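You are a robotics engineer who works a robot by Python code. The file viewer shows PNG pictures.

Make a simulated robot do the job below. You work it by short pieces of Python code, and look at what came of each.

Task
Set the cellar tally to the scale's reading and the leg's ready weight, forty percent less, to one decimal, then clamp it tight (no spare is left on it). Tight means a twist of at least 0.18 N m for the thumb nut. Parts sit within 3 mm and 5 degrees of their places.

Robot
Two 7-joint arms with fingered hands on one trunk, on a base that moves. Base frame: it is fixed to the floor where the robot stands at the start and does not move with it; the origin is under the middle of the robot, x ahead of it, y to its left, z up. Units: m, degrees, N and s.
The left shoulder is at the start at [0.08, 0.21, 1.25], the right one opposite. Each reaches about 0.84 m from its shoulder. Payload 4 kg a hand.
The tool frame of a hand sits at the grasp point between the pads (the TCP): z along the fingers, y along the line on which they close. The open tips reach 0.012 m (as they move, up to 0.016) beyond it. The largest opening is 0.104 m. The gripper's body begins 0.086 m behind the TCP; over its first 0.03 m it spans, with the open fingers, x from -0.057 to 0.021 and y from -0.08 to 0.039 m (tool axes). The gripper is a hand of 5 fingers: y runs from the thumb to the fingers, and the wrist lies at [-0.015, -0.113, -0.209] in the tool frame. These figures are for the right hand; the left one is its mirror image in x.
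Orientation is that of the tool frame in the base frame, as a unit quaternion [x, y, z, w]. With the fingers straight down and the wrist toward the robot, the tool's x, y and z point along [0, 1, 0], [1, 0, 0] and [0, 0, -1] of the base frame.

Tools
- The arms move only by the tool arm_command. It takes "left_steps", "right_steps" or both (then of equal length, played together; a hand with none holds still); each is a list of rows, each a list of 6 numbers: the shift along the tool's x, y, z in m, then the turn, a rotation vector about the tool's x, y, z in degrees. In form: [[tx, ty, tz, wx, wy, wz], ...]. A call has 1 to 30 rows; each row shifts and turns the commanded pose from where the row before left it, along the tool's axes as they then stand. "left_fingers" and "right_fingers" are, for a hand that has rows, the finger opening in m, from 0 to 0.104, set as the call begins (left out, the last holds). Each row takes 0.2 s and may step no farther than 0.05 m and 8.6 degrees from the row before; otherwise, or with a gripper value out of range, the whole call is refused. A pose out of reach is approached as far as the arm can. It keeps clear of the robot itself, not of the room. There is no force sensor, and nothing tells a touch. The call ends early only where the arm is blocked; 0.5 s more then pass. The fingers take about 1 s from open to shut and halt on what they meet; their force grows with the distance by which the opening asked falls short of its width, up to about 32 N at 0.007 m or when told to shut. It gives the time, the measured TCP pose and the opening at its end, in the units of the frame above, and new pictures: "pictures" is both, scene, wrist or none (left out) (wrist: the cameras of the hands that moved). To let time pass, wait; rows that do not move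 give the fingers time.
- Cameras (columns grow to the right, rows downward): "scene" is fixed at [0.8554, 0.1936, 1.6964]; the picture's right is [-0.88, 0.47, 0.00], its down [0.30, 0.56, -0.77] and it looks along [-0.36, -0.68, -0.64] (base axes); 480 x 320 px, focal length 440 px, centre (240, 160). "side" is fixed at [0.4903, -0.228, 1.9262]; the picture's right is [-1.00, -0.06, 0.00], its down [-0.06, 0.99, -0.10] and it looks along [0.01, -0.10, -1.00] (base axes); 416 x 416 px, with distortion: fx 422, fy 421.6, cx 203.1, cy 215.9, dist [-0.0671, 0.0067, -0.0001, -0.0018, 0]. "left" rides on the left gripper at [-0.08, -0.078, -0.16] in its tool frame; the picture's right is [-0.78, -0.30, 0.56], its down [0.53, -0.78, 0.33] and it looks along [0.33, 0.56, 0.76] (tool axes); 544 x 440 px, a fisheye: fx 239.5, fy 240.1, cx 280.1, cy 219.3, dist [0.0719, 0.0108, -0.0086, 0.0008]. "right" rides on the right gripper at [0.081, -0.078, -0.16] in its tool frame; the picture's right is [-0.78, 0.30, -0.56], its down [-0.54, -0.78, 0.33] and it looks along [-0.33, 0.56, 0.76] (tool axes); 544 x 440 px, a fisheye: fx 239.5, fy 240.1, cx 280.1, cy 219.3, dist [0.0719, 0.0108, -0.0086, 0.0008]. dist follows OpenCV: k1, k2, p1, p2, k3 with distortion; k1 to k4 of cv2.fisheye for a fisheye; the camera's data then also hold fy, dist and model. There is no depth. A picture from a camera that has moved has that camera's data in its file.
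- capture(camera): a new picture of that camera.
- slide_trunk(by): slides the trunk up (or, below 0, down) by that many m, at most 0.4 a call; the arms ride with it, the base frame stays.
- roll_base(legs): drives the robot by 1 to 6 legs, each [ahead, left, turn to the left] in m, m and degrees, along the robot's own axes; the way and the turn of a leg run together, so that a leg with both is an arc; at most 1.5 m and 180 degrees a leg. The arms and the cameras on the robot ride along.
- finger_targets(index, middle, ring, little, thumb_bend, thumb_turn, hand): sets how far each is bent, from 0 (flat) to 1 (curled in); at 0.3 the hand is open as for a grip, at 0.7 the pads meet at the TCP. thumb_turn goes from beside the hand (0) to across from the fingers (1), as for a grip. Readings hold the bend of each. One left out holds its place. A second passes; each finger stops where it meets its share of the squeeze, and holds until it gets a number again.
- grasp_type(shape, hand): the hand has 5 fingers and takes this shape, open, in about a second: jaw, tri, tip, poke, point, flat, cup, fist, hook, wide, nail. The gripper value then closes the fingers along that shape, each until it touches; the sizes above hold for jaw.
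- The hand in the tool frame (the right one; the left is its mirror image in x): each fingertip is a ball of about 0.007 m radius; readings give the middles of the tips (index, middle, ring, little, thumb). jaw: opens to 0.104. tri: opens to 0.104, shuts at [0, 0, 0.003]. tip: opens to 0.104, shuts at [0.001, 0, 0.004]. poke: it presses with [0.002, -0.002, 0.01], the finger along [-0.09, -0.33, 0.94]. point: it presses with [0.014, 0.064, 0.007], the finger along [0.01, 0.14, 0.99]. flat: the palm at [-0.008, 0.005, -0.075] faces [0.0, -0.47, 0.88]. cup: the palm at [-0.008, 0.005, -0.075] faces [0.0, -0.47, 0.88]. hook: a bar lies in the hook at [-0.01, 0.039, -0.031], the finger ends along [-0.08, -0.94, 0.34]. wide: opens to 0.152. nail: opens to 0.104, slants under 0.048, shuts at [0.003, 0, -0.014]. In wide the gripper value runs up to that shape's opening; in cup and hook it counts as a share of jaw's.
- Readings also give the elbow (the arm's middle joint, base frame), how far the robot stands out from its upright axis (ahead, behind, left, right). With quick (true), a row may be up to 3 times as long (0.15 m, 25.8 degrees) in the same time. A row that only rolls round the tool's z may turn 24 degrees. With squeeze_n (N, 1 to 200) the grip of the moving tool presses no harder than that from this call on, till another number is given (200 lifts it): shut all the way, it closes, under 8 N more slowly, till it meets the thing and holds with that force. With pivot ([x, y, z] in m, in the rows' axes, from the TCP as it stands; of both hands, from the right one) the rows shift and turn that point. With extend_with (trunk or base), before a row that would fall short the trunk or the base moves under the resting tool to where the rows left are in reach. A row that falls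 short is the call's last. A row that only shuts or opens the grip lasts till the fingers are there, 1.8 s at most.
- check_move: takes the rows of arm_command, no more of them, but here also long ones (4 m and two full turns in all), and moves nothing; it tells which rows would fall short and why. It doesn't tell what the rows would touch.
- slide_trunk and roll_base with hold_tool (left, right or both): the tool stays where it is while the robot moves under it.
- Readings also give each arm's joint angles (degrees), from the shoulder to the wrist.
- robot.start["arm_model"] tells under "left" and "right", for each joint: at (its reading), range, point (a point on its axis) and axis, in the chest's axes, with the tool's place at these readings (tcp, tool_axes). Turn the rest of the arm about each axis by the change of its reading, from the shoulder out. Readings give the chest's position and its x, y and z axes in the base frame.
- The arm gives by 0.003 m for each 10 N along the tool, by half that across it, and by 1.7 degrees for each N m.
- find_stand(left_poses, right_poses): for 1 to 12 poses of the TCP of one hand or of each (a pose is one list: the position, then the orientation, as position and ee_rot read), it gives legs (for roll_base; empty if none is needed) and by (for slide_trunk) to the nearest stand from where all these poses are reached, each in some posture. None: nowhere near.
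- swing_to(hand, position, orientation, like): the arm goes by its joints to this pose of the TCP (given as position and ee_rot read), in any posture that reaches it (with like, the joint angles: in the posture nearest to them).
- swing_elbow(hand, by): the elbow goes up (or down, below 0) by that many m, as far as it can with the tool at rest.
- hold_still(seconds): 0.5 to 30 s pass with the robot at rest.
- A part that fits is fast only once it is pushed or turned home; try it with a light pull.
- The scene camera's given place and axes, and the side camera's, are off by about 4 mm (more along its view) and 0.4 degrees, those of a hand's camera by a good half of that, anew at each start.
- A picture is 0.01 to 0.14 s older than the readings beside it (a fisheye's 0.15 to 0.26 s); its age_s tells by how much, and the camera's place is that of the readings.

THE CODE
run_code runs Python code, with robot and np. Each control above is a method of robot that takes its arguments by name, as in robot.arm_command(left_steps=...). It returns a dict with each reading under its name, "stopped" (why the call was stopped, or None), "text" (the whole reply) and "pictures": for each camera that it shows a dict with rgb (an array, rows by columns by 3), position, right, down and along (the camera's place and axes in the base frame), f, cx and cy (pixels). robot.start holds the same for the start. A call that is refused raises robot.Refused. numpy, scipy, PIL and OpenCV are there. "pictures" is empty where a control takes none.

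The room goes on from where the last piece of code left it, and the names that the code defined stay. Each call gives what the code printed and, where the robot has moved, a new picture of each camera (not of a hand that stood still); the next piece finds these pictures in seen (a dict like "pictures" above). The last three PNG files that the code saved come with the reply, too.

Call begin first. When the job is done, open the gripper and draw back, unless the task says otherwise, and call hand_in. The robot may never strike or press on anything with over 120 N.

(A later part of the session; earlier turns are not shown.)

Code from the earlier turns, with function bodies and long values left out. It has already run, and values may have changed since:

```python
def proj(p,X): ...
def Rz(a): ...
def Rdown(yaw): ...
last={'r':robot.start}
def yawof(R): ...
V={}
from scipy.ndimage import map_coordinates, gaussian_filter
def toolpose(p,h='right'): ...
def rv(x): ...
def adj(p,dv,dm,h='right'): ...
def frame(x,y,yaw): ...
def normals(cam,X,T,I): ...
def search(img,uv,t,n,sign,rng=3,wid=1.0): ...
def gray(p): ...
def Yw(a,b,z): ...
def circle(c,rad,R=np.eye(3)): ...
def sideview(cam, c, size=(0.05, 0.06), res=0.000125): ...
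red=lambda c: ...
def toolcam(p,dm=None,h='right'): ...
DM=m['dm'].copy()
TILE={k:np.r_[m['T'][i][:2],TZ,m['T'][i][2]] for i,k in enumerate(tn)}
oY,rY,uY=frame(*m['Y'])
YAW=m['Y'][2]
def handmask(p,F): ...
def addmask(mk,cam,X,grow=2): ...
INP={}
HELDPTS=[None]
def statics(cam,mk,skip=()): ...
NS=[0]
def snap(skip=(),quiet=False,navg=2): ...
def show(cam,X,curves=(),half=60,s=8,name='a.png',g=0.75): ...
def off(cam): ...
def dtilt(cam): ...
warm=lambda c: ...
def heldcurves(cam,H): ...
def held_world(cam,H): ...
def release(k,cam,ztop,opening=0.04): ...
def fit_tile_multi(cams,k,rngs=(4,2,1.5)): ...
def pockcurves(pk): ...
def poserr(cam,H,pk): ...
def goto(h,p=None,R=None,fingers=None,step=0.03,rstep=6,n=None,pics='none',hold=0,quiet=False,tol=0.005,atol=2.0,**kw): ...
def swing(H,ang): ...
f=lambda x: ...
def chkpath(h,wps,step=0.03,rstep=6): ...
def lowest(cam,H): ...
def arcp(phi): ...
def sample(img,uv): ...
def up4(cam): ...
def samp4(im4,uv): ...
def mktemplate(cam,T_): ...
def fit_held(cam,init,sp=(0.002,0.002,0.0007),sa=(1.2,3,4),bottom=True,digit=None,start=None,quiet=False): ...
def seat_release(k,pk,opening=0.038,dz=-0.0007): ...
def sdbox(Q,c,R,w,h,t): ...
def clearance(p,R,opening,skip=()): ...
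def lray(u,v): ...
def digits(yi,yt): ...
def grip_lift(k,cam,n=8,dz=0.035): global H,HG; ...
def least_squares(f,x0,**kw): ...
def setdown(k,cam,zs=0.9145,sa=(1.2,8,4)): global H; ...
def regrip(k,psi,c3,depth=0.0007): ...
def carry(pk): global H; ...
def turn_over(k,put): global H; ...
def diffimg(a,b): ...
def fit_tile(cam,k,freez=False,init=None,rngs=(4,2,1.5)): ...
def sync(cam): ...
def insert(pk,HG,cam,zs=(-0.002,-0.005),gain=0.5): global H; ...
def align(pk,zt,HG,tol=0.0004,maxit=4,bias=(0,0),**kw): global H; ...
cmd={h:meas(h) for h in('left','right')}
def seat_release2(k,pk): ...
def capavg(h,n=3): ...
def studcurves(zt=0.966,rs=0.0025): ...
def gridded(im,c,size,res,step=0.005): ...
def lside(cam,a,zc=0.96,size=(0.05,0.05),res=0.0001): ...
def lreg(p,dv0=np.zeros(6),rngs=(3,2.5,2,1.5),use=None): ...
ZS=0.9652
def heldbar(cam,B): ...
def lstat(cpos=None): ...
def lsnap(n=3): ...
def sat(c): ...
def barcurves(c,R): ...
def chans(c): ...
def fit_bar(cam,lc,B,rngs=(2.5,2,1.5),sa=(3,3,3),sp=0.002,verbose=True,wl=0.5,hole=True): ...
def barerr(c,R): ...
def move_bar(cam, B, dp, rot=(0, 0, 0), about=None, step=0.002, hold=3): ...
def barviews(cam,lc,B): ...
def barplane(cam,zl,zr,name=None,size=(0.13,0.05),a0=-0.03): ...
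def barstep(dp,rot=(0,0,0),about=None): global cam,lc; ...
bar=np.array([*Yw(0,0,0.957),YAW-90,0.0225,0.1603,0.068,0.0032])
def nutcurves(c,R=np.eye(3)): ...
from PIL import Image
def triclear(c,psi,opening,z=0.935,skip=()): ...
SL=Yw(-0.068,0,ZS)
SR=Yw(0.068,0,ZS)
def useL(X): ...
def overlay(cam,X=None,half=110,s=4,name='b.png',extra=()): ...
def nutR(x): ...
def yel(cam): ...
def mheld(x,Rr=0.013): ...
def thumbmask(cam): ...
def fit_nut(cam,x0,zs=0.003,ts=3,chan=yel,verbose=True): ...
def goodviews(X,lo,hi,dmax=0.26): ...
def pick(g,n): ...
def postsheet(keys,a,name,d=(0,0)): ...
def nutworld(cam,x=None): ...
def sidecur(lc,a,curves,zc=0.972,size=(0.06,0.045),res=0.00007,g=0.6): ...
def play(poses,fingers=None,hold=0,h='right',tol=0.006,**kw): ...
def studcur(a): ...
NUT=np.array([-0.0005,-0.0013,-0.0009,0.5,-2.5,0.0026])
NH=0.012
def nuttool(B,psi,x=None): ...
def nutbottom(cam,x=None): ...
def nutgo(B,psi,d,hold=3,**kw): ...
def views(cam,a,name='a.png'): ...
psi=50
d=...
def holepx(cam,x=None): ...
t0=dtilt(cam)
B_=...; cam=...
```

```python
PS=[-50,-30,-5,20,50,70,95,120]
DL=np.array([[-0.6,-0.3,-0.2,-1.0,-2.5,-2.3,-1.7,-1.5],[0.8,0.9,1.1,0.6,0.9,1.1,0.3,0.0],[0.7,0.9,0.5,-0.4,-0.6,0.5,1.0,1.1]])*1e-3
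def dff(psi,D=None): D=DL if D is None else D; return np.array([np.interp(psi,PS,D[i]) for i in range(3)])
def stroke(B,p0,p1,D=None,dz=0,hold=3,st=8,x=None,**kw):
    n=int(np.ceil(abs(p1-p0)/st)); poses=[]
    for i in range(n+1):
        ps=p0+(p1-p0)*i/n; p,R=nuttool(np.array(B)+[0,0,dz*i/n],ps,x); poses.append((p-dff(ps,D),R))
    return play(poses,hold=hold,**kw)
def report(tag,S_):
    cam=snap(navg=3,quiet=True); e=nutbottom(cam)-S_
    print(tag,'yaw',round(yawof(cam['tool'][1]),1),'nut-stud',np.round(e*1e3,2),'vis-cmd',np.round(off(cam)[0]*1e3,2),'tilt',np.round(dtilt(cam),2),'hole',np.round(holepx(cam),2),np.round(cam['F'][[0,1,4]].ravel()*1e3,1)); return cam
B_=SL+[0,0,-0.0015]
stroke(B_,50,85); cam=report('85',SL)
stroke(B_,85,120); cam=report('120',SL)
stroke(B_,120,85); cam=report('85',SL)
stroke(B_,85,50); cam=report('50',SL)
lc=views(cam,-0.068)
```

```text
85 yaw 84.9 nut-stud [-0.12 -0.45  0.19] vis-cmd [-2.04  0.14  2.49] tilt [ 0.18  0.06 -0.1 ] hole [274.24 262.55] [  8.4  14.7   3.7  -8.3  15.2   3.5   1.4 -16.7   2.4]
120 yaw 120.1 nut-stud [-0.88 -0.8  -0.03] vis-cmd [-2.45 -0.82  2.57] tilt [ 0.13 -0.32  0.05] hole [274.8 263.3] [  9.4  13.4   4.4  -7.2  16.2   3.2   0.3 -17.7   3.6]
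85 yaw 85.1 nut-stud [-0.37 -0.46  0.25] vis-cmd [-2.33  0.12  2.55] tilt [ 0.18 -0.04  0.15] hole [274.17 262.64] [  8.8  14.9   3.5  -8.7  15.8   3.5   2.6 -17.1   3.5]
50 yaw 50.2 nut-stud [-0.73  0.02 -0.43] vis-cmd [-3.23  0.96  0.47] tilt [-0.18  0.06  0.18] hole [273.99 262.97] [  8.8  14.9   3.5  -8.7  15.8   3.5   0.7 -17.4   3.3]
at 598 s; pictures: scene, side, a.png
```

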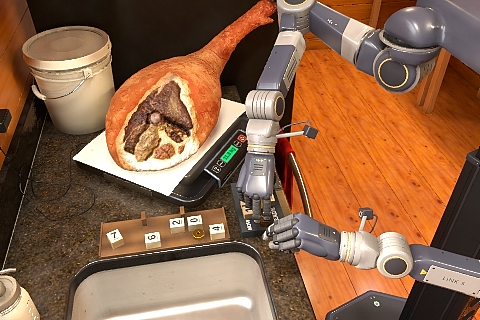

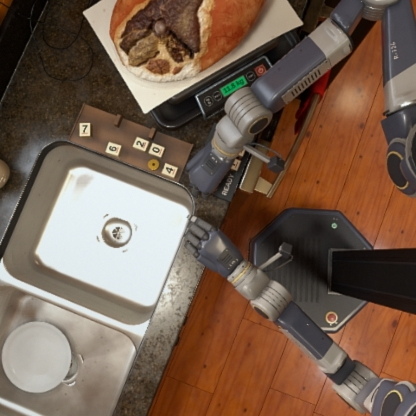

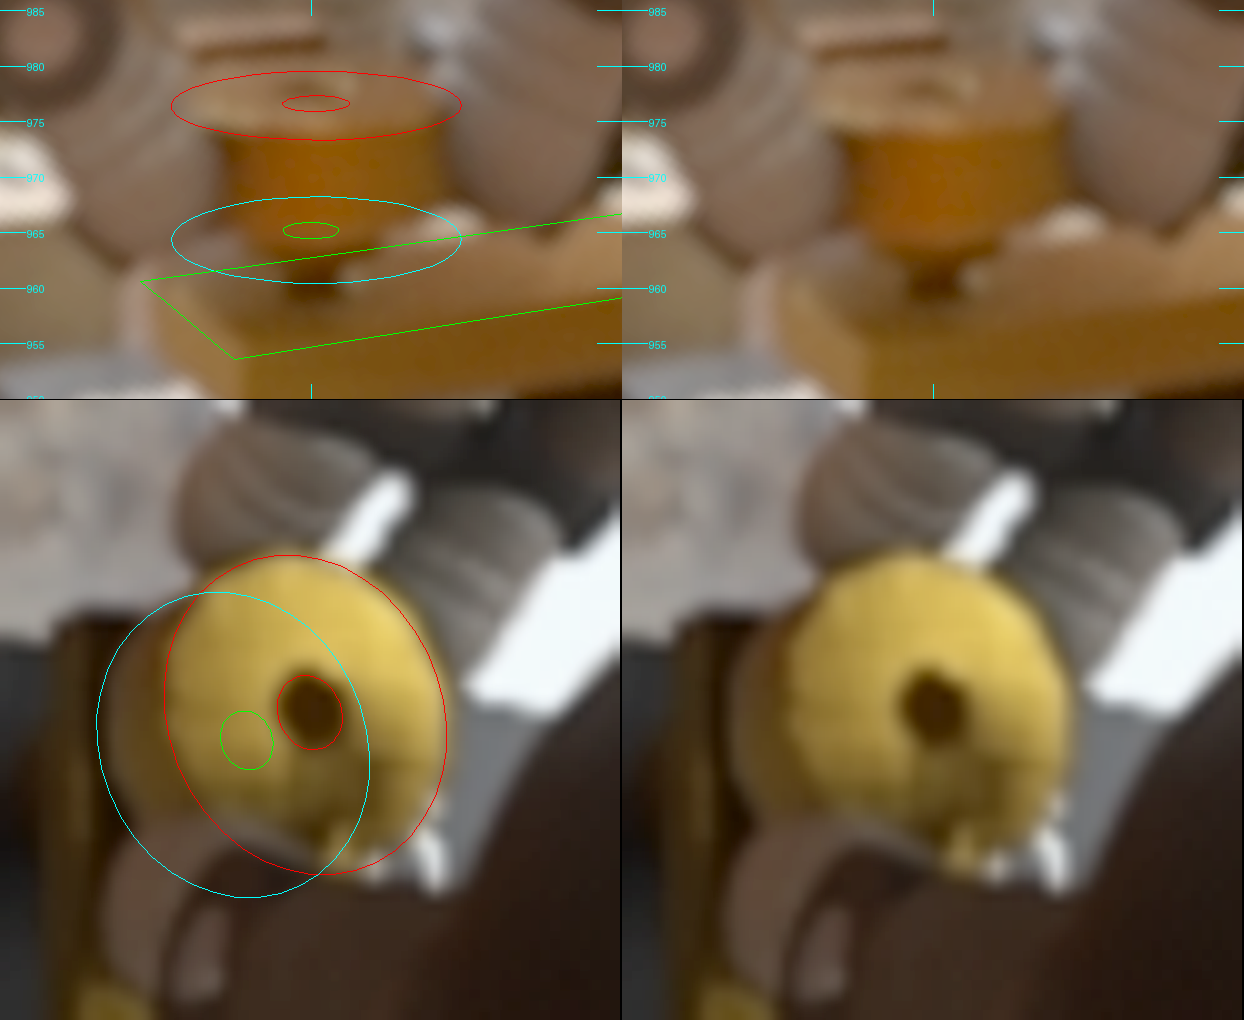

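```python
B_=SL+[0,0,-0.002]
stroke(B_,50,15); cam=report('15',SL)
stroke(B_,15,-20); cam=report('-20',SL)
stroke(B_,-20,-50); cam=report('-50',SL)
lc0=lsnap()
stroke(SL+[0,0,0.0003],-50,-50.01); cam=report('neutral',SL)
stroke(SL+[0,0,0.0020],-50,-50.01); cam=report('pull',SL)
lc=views(cam,-0.068)
```

```text
15 yaw 15.1 nut-stud [-0.49  0.48 -1.58] vis-cmd [-1.37  1.14  0.2 ] tilt [ 0.18 -0.24  0.13] hole [274.47 263.05] [  9.   13.8   3.6  -7.3  14.9   3.9   0.  -18.7   2.7]
-20 yaw -19.8 nut-stud [-0.25  0.45 -0.47] vis-cmd [-0.63  1.4   2.29] tilt [ 0.15 -0.64  0.14] hole [273.59 262.02] [  9.   13.8   3.6  -7.7  15.5   2.9   0.4 -18.3   2.9]
-50 yaw -49.9 nut-stud [ 0.41  0.24 -0.94] vis-cmd [-0.33  1.06  1.78] tilt [-0.07 -0.67  0.05] hole [273.46 262.18] [  9.   13.8   3.6  -8.8  14.7   2.6   2.1 -17.6   2.8]
neutral yaw -49.8 nut-stud [0.12 1.14 0.73] vis-cmd [-0.52  1.97  1.14] tilt [-0.15 -0.23  0.16] hole [273.63 262.8 ] [  9.   13.8   3.6  -8.6  15.5   4.3   1.1 -18.5   2.8]
pull yaw -49.8 nut-stud [0.64 0.61 1.75] vis-cmd [0.05 1.42 0.45] tilt [-0.07  0.04  0.17] hole [272.57 262.57] [  8.5  14.9   3.9  -8.7  15.5   4.4   1.1 -18.5   2.8]
at 605 s; pictures: scene, right, side, a.png
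```

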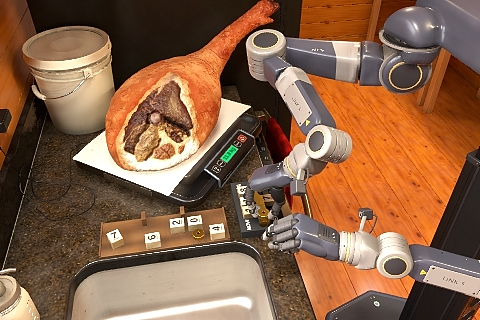

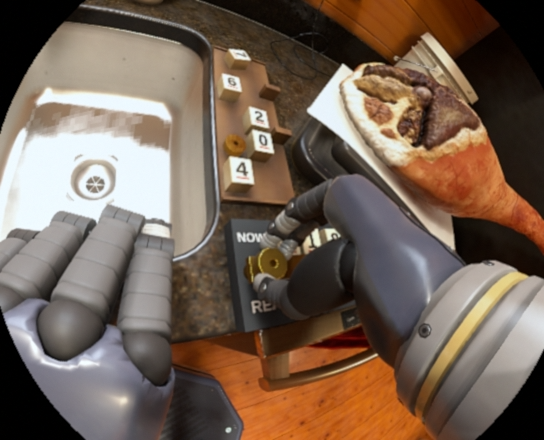

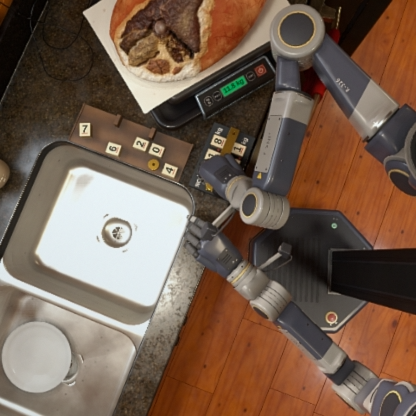

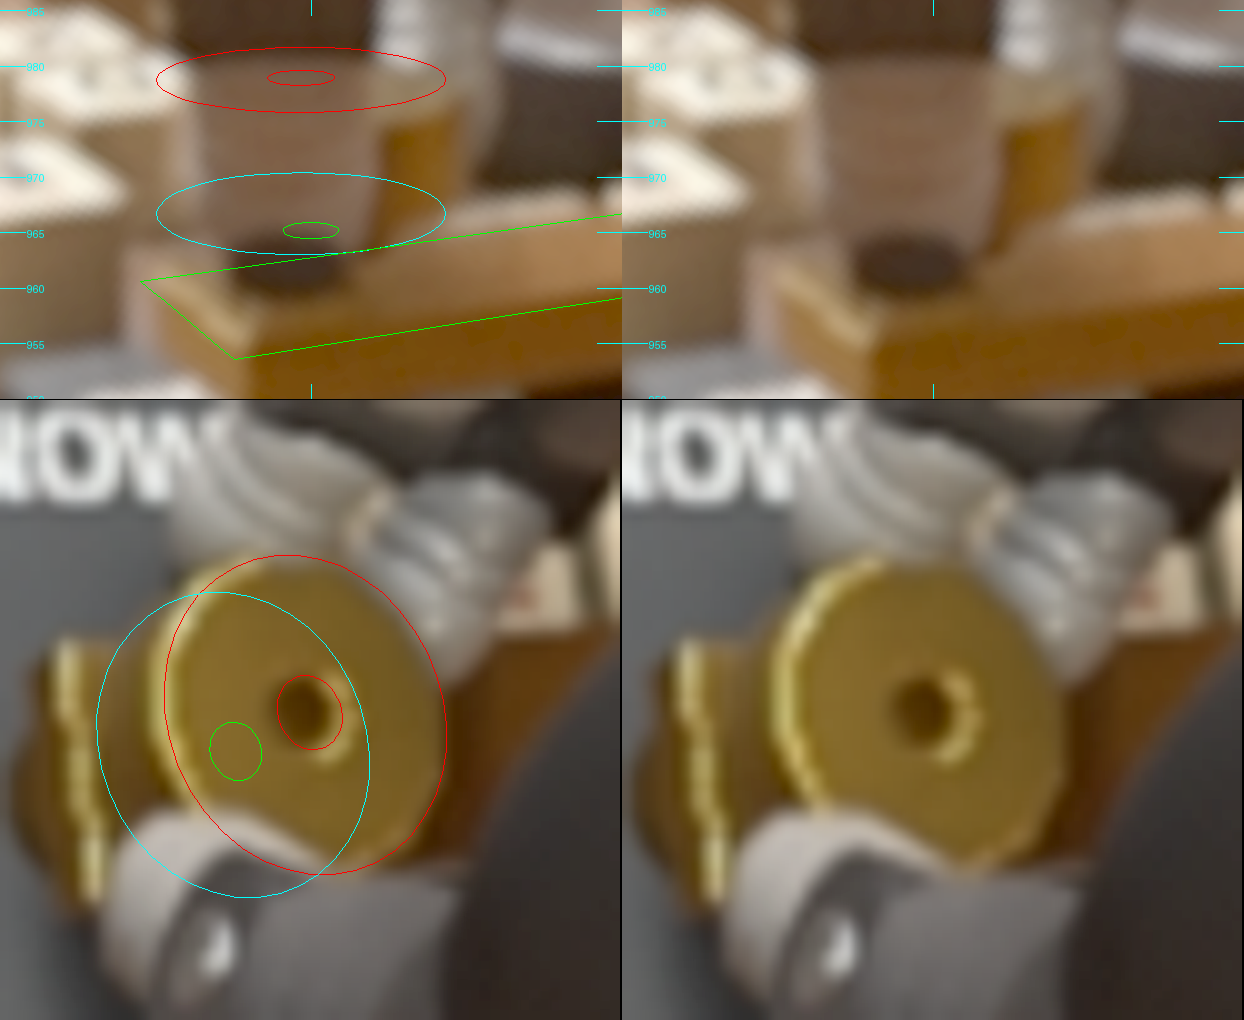

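```python
lc1=lc
stroke(SL+[0,0,0.0040],-50,-50.01); cam=report('pull',SL); lc2=lsnap()
ims=[sidecur(l,-0.068,[],zc=0.970,size=(0.04,0.036),res=0.00009,g=0.55) for l in (lc0,lc1,lc2)]
Image.fromarray(np.hstack([np.array(i) for i in ims])).save('a.png')
```

```text
pull yaw -49.9 nut-stud [1.08 0.25 2.42] vis-cmd [ 0.46  1.06 -0.88] tilt [-0.02 -0.08  0.08] hole [272.35 262.58] [  8.5  14.9   3.9  -8.7  15.5   4.4   1.1 -18.5   2.8]
at 606 s; pictures: scene, side, a.png
```

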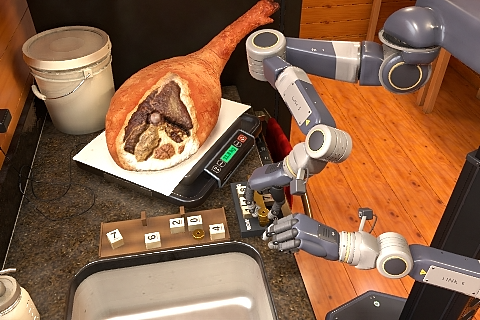

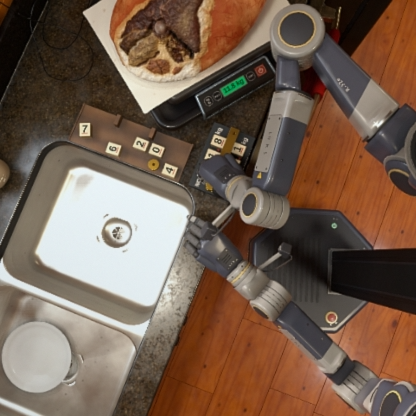

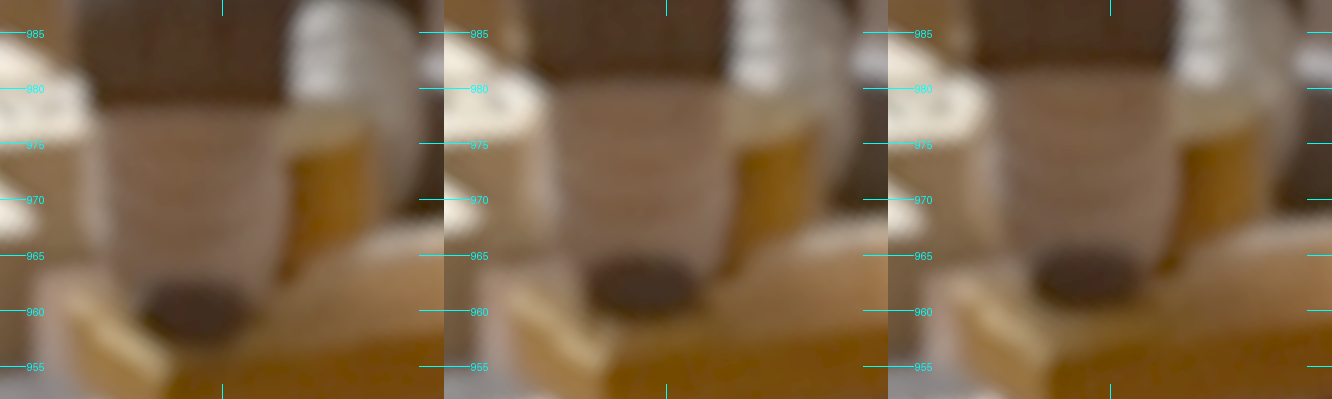

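```python
stroke(SL+[0,0,0.0015],-50,-50.01,hold=1); stroke(SL+[0,0,-0.0003],-50,-50.01); cam=report('neutral',SL); lc3=lsnap()
r=goto('right',fingers=0.032,hold=5,quiet=True); cam=report('open',SL)
goto('right',cmd['right'][0]+[0,0,0.004],hold=2,quiet=True)
p=cmd['right'][0].copy(); p[:2]=SL[:2]-dff(47)[:2]
play([(p,47)],hold=3); cam=report('47',SL); lc4=lsnap()
ims=[sidecur(l,-0.068,studcur(-0.068),zc=0.966,size=(0.05,0.045),res=0.00008,g=0.55) for l in (lc3,lc4)]
Image.fromarray(np.hstack([np.array(i) for i in ims])).save('a.png')
overlay(cam,name='b.png')
```

```text
neutral yaw -49.8 nut-stud [0.64 0.34 0.97] vis-cmd [0.01 1.15 1.97] tilt [-0.04 -0.18  0.2 ] hole [272.71 261.88] [  8.5  14.9   3.9  -8.1  15.4   3.2   1.1 -18.5   2.8]
open yaw -49.8 nut-stud [ 0.4  -0.83  0.18] vis-cmd [-0.21 -0.01  1.18] tilt [-0.1  -0.08  0.21] hole [272.   262.07] [  8.8  23.4   5.   -8.4  22.5   4.3   0.7 -23.7   3.5]
47 yaw 47.6 nut-stud [-1.16 -0.62  3.19] vis-cmd [-3.26  1.92  0.15] tilt [0.3  0.32 0.6 ] hole [272.1  263.04] [  8.8  23.4   5.   -8.4  22.5   4.3   0.7 -23.7   3.5]
at 614 s; pictures: scene, right, side, a.png, b.png
```

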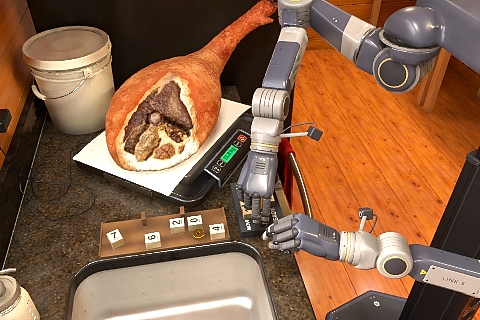

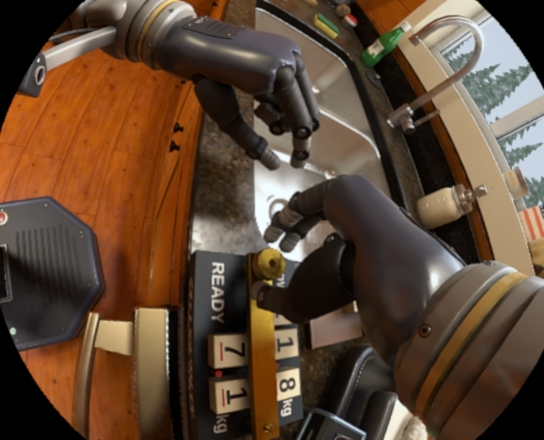

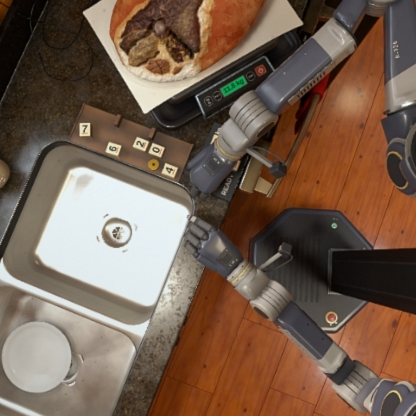

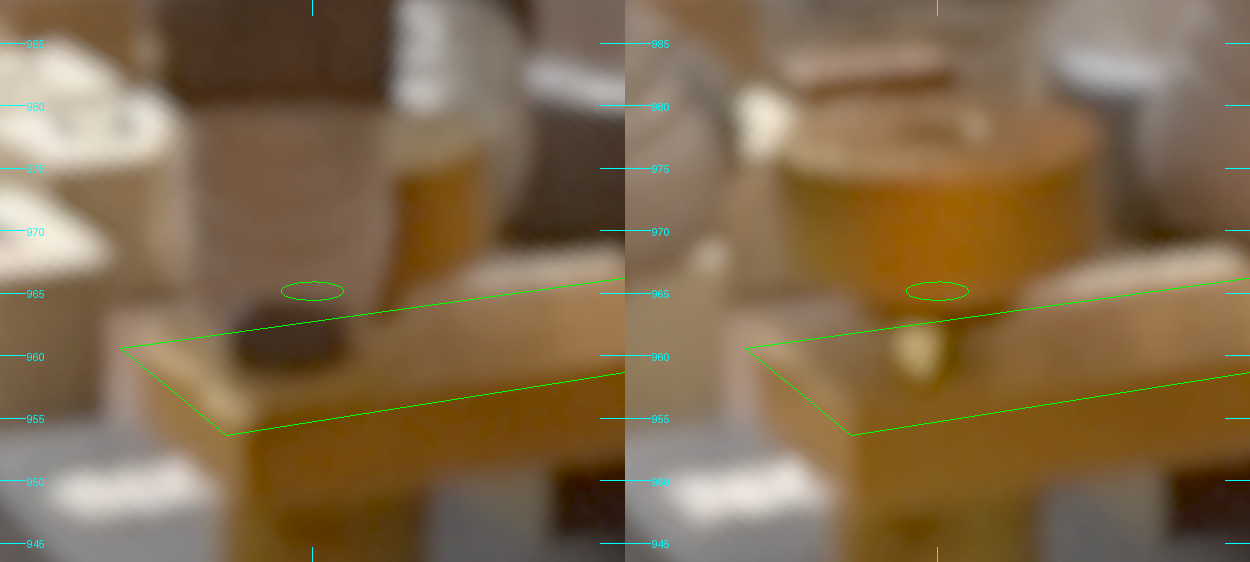

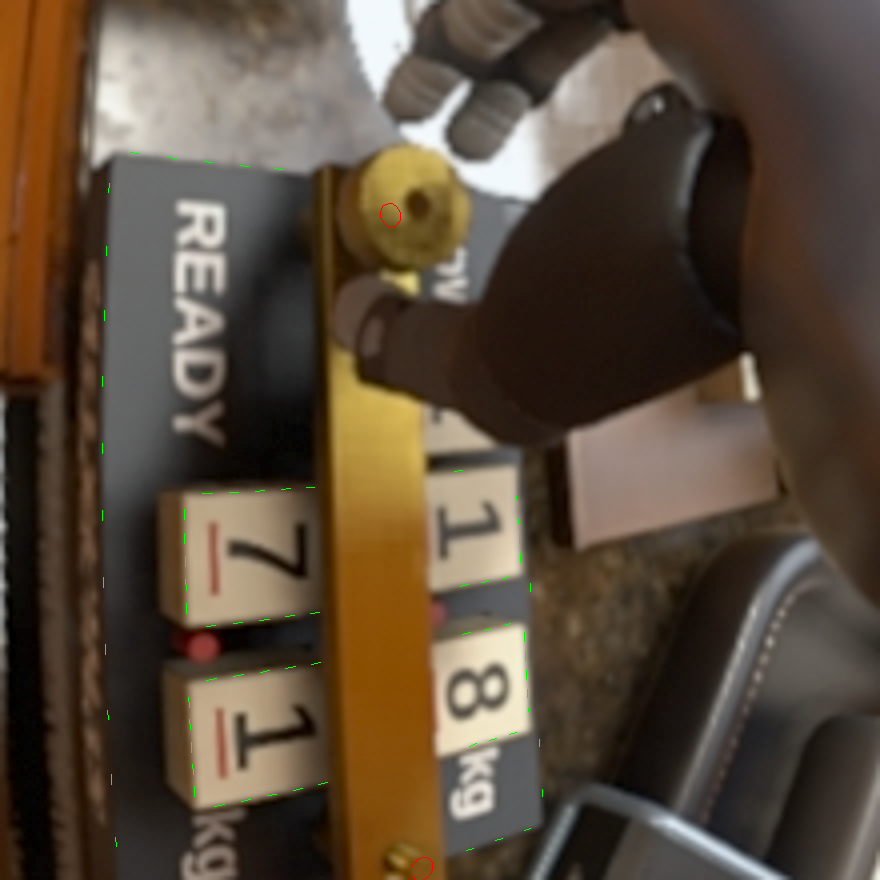

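```python
TRAY=('7f','6','2','0','4')
def rimz(lc,a,z0):
    # apparent height of the nut's near top rim in the side view
    size=(0.012,0.008); res=0.00005; im=np.array(sideview(lc,Yw(a,0,z0),size,res)).astype(float)
    s=(im[...,0]-im[...,2])/(im[...,0]+20); pr=s.mean(1); g=pr[16:]-pr[:-16]; i=g.argmax()
    w=np.clip(g-0.6*g.max(),0,None)*(np.abs(np.arange(len(g))-i)<30); ii=(w*np.arange(len(g))).sum()/w.sum()+8
    return z0+size[1]/2-ii*res
zr=rimz(lc4,-0.068,0.9745); print(zr); RIM=[zr]
NG=np.array([-0.0006,-0.0008,0,0,0,0.0026])   # where the nut's top middle is to lie in the tool
def arc(S_,z,p0,p1,D=None,dz=0,**kw): return stroke(np.array([S_[0],S_[1],z-NH]),p0,p1,D,dz,x=NG,**kw)
def chk2(tag,S_):
    cam=snap(TRAY,quiet=True); pt,Rt=cam['tool']; e=pt+Rt@NG[:3]-S_
    print(tag,'yaw',round(yawof(Rt),1),'axis err',np.round(e[:2]*1e3,1),'z',round(pt[2],4),'vis-cmd',np.round(off(cam)[0]*1e3,1),'tilt',np.round(dtilt(cam),2),'gap',last['r']['right_finger_gap'],np.round(cam['F'][[0,1,4],:2].ravel()*1e3,1)); return cam
arc(SL,0.9765,47,120); cam=chk2('open',SL)
goto('right',fingers=0.0,squeeze_n=6,hold=8,quiet=True); cam=chk2('shut',SL)
for p0,p1 in ((120,80),(80,40),(40,0),(0,-45)):
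    arc(SL,0.9765,p0,p1); cam=chk2(p1,SL); assert abs(dtilt(cam)[2])<1.5
goto('right',fingers=0.032,hold=4,quiet=True)
arc(SL,0.9775,-45,47); cam=chk2('open',SL); lc=lsnap(); RIM.append(rimz(lc,-0.068,RIM[-1])); print(np.array(RIM)*1e3)
ims=[sidecur(l,-0.068,studcur(-0.068),zc=0.966,size=(0.05,0.045),res=0.00008,g=0.55) for l in (lc4,lc)]
Image.fromarray(np.hstack([np.array(i) for i in ims])).save('a.png')
```

```text
0.9743191203455962
open yaw 121.0 axis err [-2.9  0.3] z 0.9763 vis-cmd [-4.4  0.3  0.9] tilt [-0.11  0.09  0.96] gap 0.0311 [  8.8  23.4  -8.4  22.5   0.7 -23.7]
shut yaw 120.8 axis err [-2.8  0.1] z 0.9765 vis-cmd [-4.3  0.   1.1] tilt [-0.13  0.04  0.82] gap 0.0182 [  8.3  13.7  -9.   16.    0.1 -20.3]
80 yaw 81.0 axis err [-2.3  0.7] z 0.9763 vis-cmd [-4.3  1.5  0.5] tilt [0.59 0.26 1.01] gap 0.0174 [  8.3  13.7  -9.   16.    0.1 -18.9]
40 yaw 40.9 axis err [-0.5  1. ] z 0.976 vis-cmd [-2.6  1.8 -1. ] tilt [-0.09  0.46  0.91] gap 0.0185 [  9.2  15.9  -9.   16.    0.8 -19. ]
0 yaw 0.5 axis err [-0.2  1. ] z 0.9762 vis-cmd [-0.6  2.   0.1] tilt [0.22 0.   0.47] gap 0.0189 [  9.2  15.9  -9.   16.   -0.3 -18.7]
-45 yaw -45.1 axis err [0.4 0.5] z 0.9764 vis-cmd [-0.1  1.3  0.6] tilt [-0.03  0.05 -0.06] gap 0.0192 [  9.2  15.9  -9.   16.   -0.3 -18.7]
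open yaw 47.9 axis err [-0.7  0.3] z 0.9782 vis-cmd [-3.1  1.2  0.2] tilt [-0.1   0.26  0.93] gap 0.0325 [  8.7  23.5  -9.1  22.6   0.  -23.7]
[974.3191 973.8633]
at 633 s; pictures: scene, side, a.png
```

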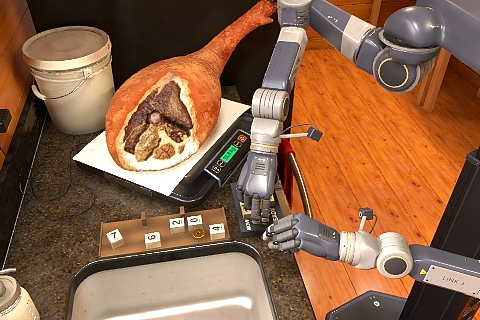

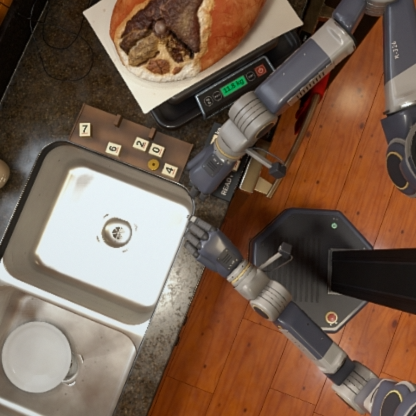

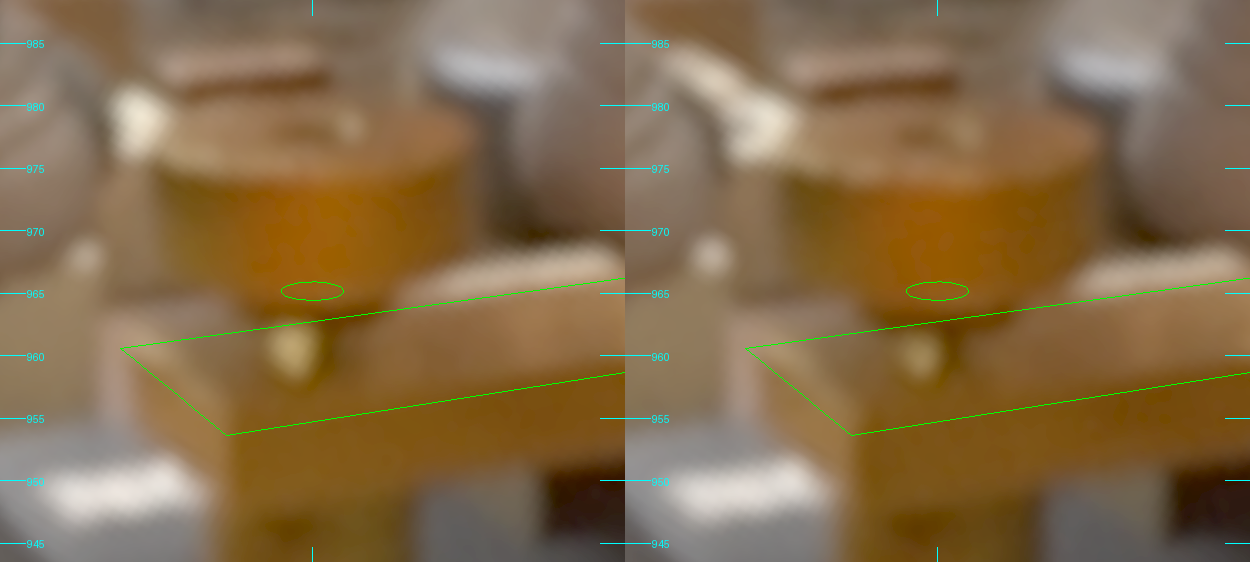

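```python
Y0=np.array([oY[0],oY[1],YAW]); print(oY)
REL={k:((TILE[k][:2]-oY[:2])@rY[:2],(TILE[k][:2]-oY[:2])@uY[:2],TILE[k][3]-YAW) for k in INP.values()}
def settally(x,y,yaw):
    global oY,rY,uY,YAW,SL,SR
    oY,rY,uY=frame(x,y,yaw); YAW=yaw
    for k,(a,b,t) in REL.items(): TILE[k]=np.r_[Yw(a,b,0)[:2],TILE[k][2],yaw+t]
    bar[0],bar[1],bar[3]=x,y,yaw-90; SL=Yw(-0.068,0,ZS); SR=Yw(0.068,0,ZS)
NUTON={}
def snapT(navg=2,rngs=(5,3.5,2,1.5)):
    ps=[robot.capture(camera='right')['pictures']['right'] for _ in range(navg)]; p=dict(ps[-1]); p['rgb']=np.round(np.mean([q['rgb'] for q in ps],0)).astype(np.uint8)
    mk0=handmask(p,last['r']['right_fingertips']); mk=mk0
    if HELDPTS[0] is not None: mk=addmask(mk,toolcam(p),HELDPTS[0],3)
    dv=np.zeros(6); g0=gray(p); sig=np.array([0.003,0.003,0.0007,np.radians(0.1),np.radians(0.1),np.radians(2)])
    for it,rng in enumerate(rngs):
        cam=adj(p,dv,DM); m2=mk
        for a in NUTON: m2=addmask(m2,cam,np.vstack([circle(Yw(a,0,z),0.0135) for z in(0.959,0.978)]),2)
        if LMASK[0] is not None: m2=addmask(m2,cam,LMASK[0],3)
        X,T,I,sg,wt,ok=statics(cam,m2,TRAY)
        uv,t,n=normals(cam,X,T,I); q,g=search(g0,uv,t,n,sg,rng); ok&=g>np.where(wt==0.3,14,4)
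        f=lambda d:np.r_[((proj(adj(p,d,DM),X[ok])-q[ok])*n[ok]).sum(1)/wt[ok] if ok.any() else [],d/sig]
        s=least_squares(f,dv,loss='soft_l1',x_scale=[1e-3]*3+[2e-3]*3); dv=s.x
    cam=adj(p,dv,DM); pt,Rt=toolpose(p); pt=pt+dv[:3]; Rt=rv(dv[3:])@Rt
    cam['tool']=(pt,Rt); cam['mask']=mk0; cam['F']=np.array(last['r']['right_fingertips']); cam['n']=int(ok.sum()); cam['med']=float(np.median(np.abs(s.fun))); NS[0]+=1; V[f's{NS[0]}']=cam
    return cam
LMASK=[None]; NUTON[-0.068]=1; HELDPTS[0]=None
def tallypose(cam,D=None):
    pt,Rt=cam['tool']; psi=yawof(cmd['right'][1]); pr=cmd['right'][0]+dff(psi,D); th=-(dtilt(cam)[2]-0.1)
    return np.r_[pr[:2]+(Rz(th)@(oY-pt))[:2],YAW+th]
def chk2(tag,S_,D=None):
    cam=snapT(); pt,Rt=cam['tool']; e=pt+Rt@NG[:3]-S_; tp=tallypose(cam,D); cam['tp']=tp
    print(tag,'n',cam['n'],round(cam['med'],2),'yaw',round(yawof(Rt),1),'axis err',np.round(e[:2]*1e3,1),'z',round(pt[2],4),'tilt',np.round(dtilt(cam),2),'tally',np.round((tp-Y0)*[1e3,1e3,1],1),'gap',last['r']['right_finger_gap']); return cam
TP=[]; p0=47
for ps in (20,-5,20,47,70,95,120):
    arc(SL,0.9775,p0,ps); p0=ps; cam=chk2(ps,SL); TP.append(cam['tp'])
tp=np.median(TP,0); print((tp-Y0)*[1e3,1e3,1]); settally(*tp)
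```

```text
[ 0.4569 -0.4518  0.    ]
20 n 59 0.44 yaw 20.9 axis err [-1.2  0.8] z 0.978 tilt [0.13 0.24 0.94] tally [ 0.3 -0.5 -0.8] gap 0.0325
-5 n 54 0.45 yaw -4.1 axis err [-2.4 -0.5] z 0.9773 tilt [-0.09 -0.05  0.86] tally [ 1.5  0.7 -0.8] gap 0.0325
20 n 56 0.46 yaw 21.0 axis err [-2.   1.1] z 0.9781 tilt [0.14 0.18 1.03] tally [ 0.9 -0.8 -0.9] gap 0.0325
47 n 62 0.36 yaw 48.0 axis err [-1.1 -0.1] z 0.978 tilt [-0.17  0.08  1.01] tally [ 0.1  0.4 -0.9] gap 0.0325
70 n 85 0.48 yaw 71.4 axis err [-2.3  0.6] z 0.9777 tilt [0.17 0.07 1.43] tally [ 0.8 -0.1 -1.3] gap 0.0325
95 n 94 0.8 yaw 96.3 axis err [-2.5  1.7] z 0.9775 tilt [-0.11  0.14  1.29] tally [ 1.2 -1.3 -1.2] gap 0.0325
120 n 98 0.76 yaw 121.3 axis err [-3.   0.1] z 0.9775 tilt [0.23 0.08 1.25] tally [ 1.7  0.2 -1.2] gap 0.0325
[ 0.9255 -0.1292 -0.932 ]
at 645 s; pictures: scene, right, side
```

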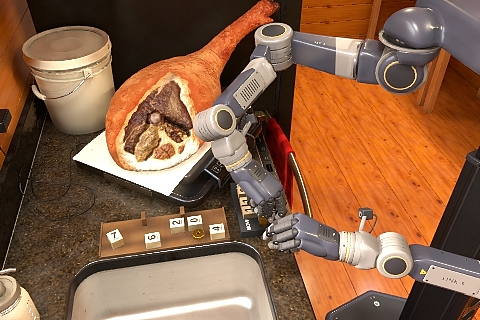

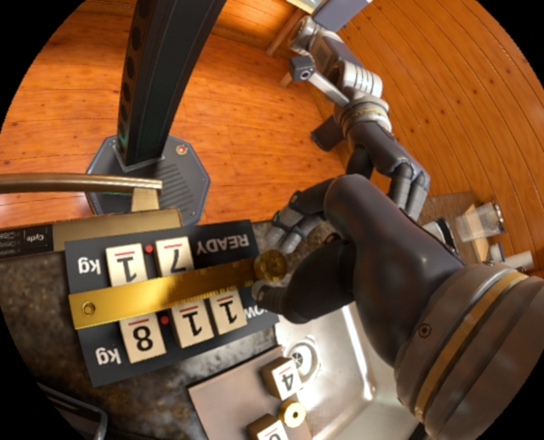

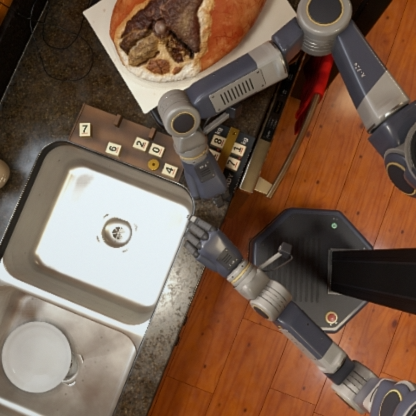

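```python
def cycle(a,zt,D=None,hi=120,lo=-45,sq=8,press=0.0012,checks=(60,0),view=47,verbose=False):
    # starts open at yaw hi; ends open at yaw hi
    S_=Yw(a,0,ZS); TP=[]; z=max(zt-0.001,0.9725)
    arc(S_,z,hi,hi-0.01,D,hold=1)
    goto('right',fingers=0.0,squeeze_n=sq,hold=6,quiet=True); g=last['r']['right_finger_gap']; assert 0.014<g<0.024, g
    p0=hi; arc(S_,z-press,hi,hi-0.01,D,hold=0)
    for p1 in (*checks,lo):
        arc(S_,z-press-0.001*(hi-p0)/360,p0,p1,D,dz=-0.001*(p0-p1)/360); p0=p1; cam=snapT(); tz=dtilt(cam)[2]
        if verbose: print('  ',p1,cam['n'],np.round(dtilt(cam),2),np.round(off(cam)[0]*1e3,1))
        assert cam['n']<25 or abs(tz)<1.8, ('tally turned',tz)
    arc(S_,z,lo,lo-0.01,D,hold=0)
    goto('right',fingers=0.032,hold=3,quiet=True)
    p0=lo
    for p1 in sorted({15,view,hi-25,hi}):
        arc(S_,z+0.001,p0,p1,D); p0=p1; cam=snapT(); TP.append(tallypose(cam,D))
        if p1==view: lc=lsnap()
    tp=np.median(TP,0); cur=np.r_[oY[:2],YAW]; assert np.linalg.norm(tp[:2]-cur[:2])<0.004 and abs(tp[2]-YAW)<2.5,(tp,cur)
    settally(*(cur+0.7*(tp-cur))); RIM.append(rimz(lc,a,RIM[-1]-0.0004))
    print('rim',round(RIM[-1]*1e3,2),'gap',g,'tally',np.round((tp-Y0)*[1e3,1e3,1],1),'t',last['r']['time']); return lc
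RIM=[rimz(lc,-0.068,0.974)]; print(RIM)
lcs=[lc]
for i in range(3): lcs.append(cycle(-0.068,RIM[-1]+0.0032,verbose=(i==0)))
ims=[sidecur(l,-0.068,studcur(-0.068),zc=0.966,size=(0.05,0.045),res=0.00008,g=0.55) for l in (lcs[0],lcs[-1])]
Image.fromarray(np.hstack([np.array(i) for i in ims])).save('a.png')
```

```text
[np.float64(0.9733701726538945)]
   60 75 [ 0.2   0.12 -0.01] [-3.   1.7  0.5]
   0 54 [ 0.03  0.04 -0.05] [-0.6  1.2  0.5]
   -45 19 [-0.14 -0.05 -0.05] [0.1 1.6 1.8]
rim 973.3 gap 0.0186 tally [ 1.4 -0.9 -1.1] t 667.6
rim 972.55 gap 0.0213 tally [ 1.9 -0.3 -1.8] t 688.8
rim 972.12 gap 0.0195 tally [ 2.1  0.1 -2. ] t 710.1
at 710 s; pictures: scene, right, side, a.png
```

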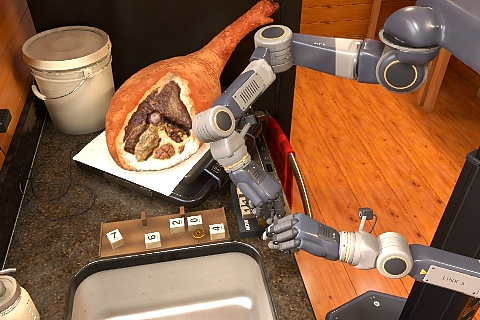

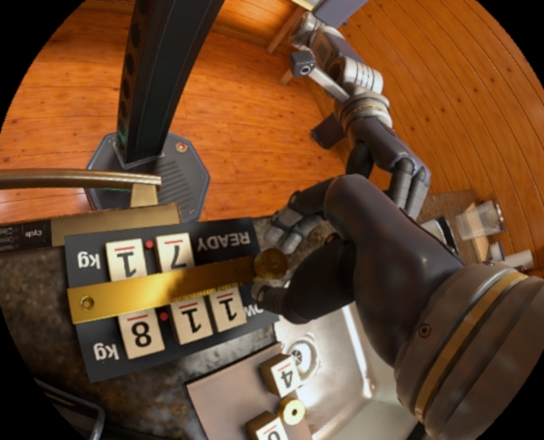

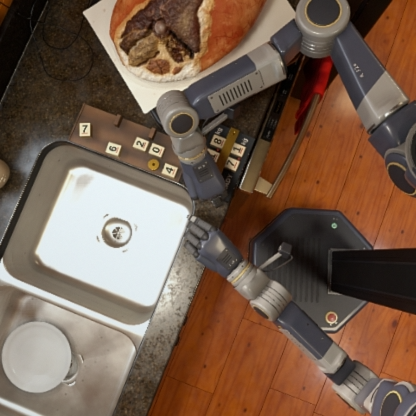

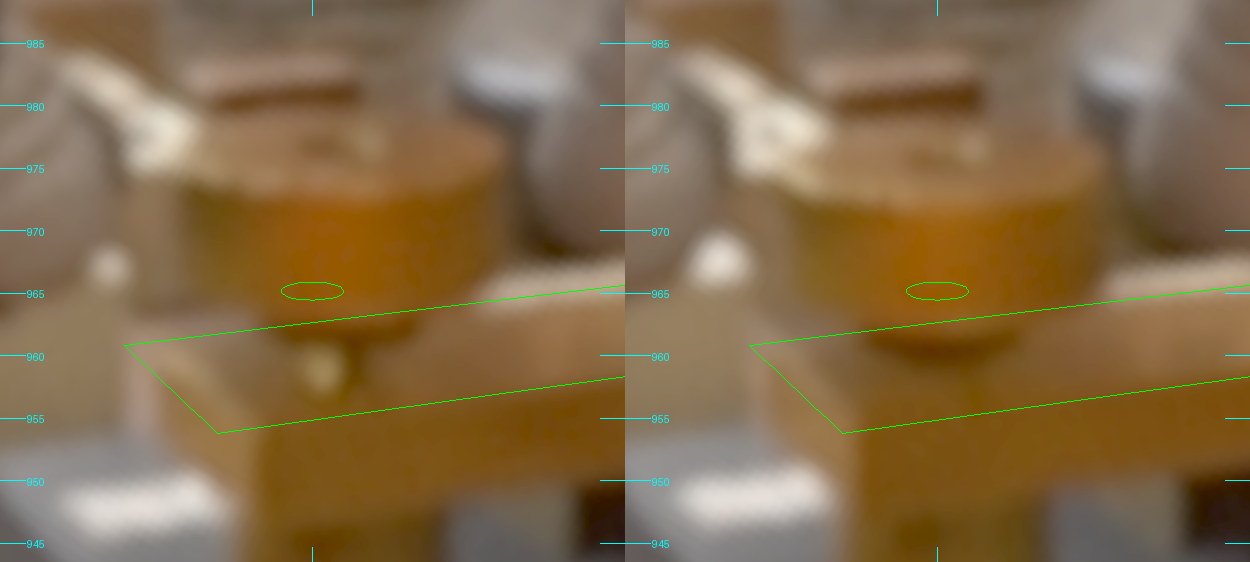

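```python
for i in range(5): lcs.append(cycle(-0.068,RIM[-1]+0.0032,press=0.0016))
ims=[sidecur(l,-0.068,studcur(-0.068),zc=0.962,size=(0.05,0.045),res=0.00008,g=0.55) for l in (lcs[-3],lcs[-1])]
Image.fromarray(np.hstack([np.array(i) for i in ims])).save('a.png')
```

```text
rim 971.38 gap 0.0185 tally [ 1.7 -0.6 -2.1] t 731.8
rim 970.67 gap 0.0189 tally [ 1.9 -0.2 -2.2] t 753.3
rim 970.6 gap 0.0205 tally [ 2.  -0.3 -2.3] t 775.7
rim 970.38 gap 0.0192 tally [ 2.   0.3 -2.7] t 797.9
rim 969.93 gap 0.019 tally [ 3.6  2.9 -4.9] t 819.2
at 819 s; pictures: scene, side, a.png
```

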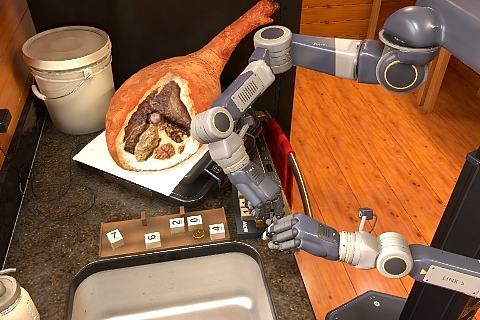

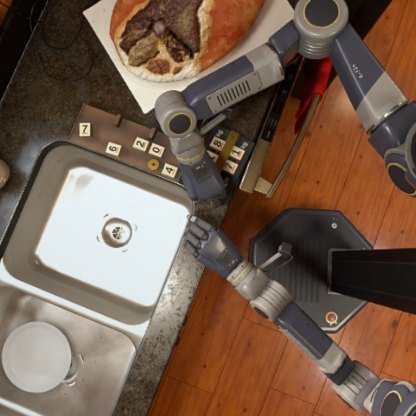

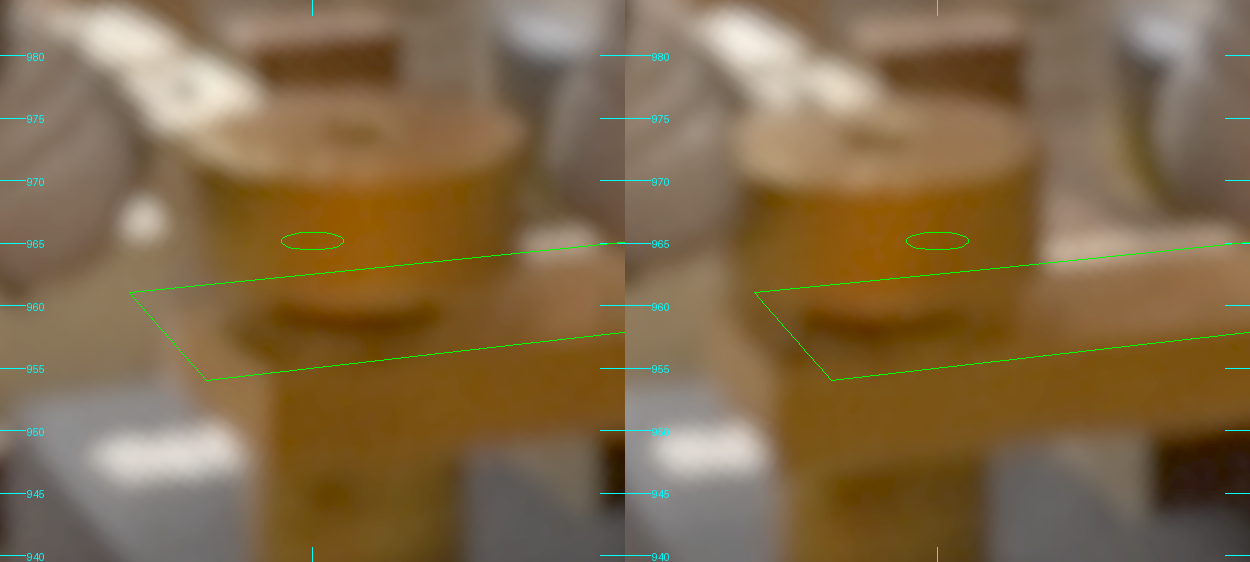

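```python
cam=snapT(); print(cam['n'],cam['med'],cam['tool'][0],np.round(dtilt(cam),2),(tallypose(cam)-Y0)*[1e3,1e3,1])
for k in range(NS[0]-15,NS[0]+1):
    c_=V[f's{k}']; print(k,c_.get('n'),round(c_.get('med',0),2),round(yawof(c_['tool'][1]),1),np.round(c_['tool'][0],4),np.round(c_['F'][[0,1,4]].ravel()*1e3,1))
goto('right',cmd['right'][0]+[0,0,0.025],step=0.008,hold=3,quiet=True)
cam=snapT(rngs=(8,6,4,3,2,1.5)); print(cam['n'],cam['med'],np.round(dtilt(cam),2),(tallypose(cam)-Y0)*[1e3,1e3,1])
def overlayT(cam,half=130,s=4,name='b.png',X=None):
    Xs,T,I,sg,wt,ok=statics(cam,cam['mask'],TRAY)
    cur=[(np.array([x-t*0.001,x+t*0.001]),'lime') for x,t in zip(Xs[ok],T[ok])]+[(circle(Yw(a,0,ZS),0.0025),'red') for a in(-0.068,0.068)]
    return show(cam,Yw(0,0,0.95) if X is None else X,cur,half,s,name)
overlayT(cam)
```

```text
98 0.9475793266673529 [ 0.4792 -0.39    0.9752] [-0.03 -0.02  1.2 ] [ 4.8026  4.8231 -5.3228]
278 98 0.66 120.2 [ 0.4804 -0.388   0.975 ] [  9.3  22.6   3.6  -8.5  23.7   3.6   0.1 -23.9   4. ]
279 75 0.52 60.0 [ 0.4826 -0.3878  0.9731] [  7.8  15.8   4.6  -8.9  15.4   4.   -0.5 -19.    2.8]
280 55 0.51 -0.1 [ 0.4832 -0.3875  0.973 ] [  7.7  14.3   3.9  -8.9  15.3   3.8  -0.3 -19.1   2.5]
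281 20 0.2 -45.2 [ 0.4842 -0.3888  0.9722] [  7.7  14.3   3.9  -8.9  15.3   3.8  -0.3 -19.1   2.5]
282 59 0.41 15.6 [ 0.4834 -0.3883  0.975 ] [  7.9  22.7   4.1  -9.2  22.1   4.3   0.3 -23.4   3.3]
283 66 0.39 47.3 [ 0.4824 -0.3879  0.9762] [  7.9  22.7   4.1  -9.2  22.1   4.3   0.3 -23.4   3.3]
284 92 0.77 95.6 [ 0.4812 -0.3868  0.975 ] [  7.9  22.7   4.1  -9.2  22.1   4.3   0.3 -23.4   3.3]
285 100 0.68 120.7 [ 0.4791 -0.3882  0.9753] [  7.9  22.7   4.1  -9.2  22.1   4.3   0.3 -23.4   3.3]
286 76 0.49 60.1 [ 0.4818 -0.3859  0.9732] [  8.5  14.5   3.   -9.3  14.7   5.6  -0.7 -18.6   3.7]
287 55 0.39 0.2 [ 0.4843 -0.3888  0.9723] [  7.7  15.    3.9  -7.7  14.2   3.1  -3.7 -17.8   2.4]
288 21 0.68 -42.1 [ 0.4805 -0.3937  0.9725] [  7.4  16.    3.9  -7.8  10.4   2.8  -3.8 -15.9   1.8]
289 57 0.6 18.0 [ 0.478  -0.3909  0.9762] [  7.7  24.5   4.3  -8.8  24.    4.4  -0.6 -23.3   2.3]
290 70 0.6 49.5 [ 0.4782 -0.3905  0.9769] [  9.2  23.2   3.6  -8.6  23.6   4.2  -0.6 -23.3   2.3]
291 48 0.9 97.4 [ 0.4794 -0.3839  0.976 ] [  9.2  23.2   3.6  -9.   22.7   4.2  -0.6 -23.3   2.3]
292 52 0.81 122.4 [ 0.4785 -0.3879  0.9749] [  9.2  23.2   3.6  -9.   22.7   4.2  -0.6 -23.3   2.3]
293 98 0.95 121.2 [ 0.4792 -0.39    0.9752] [  9.2  23.2   3.6  -9.   22.7   4.2  -0.6 -23.3   2.3]
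99 0.7819665767018433 [ 0.01 -0.01  1.08] [ 5.8838  4.5688 -5.199 ]
at 821 s; pictures: scene, right, side, b.png
```

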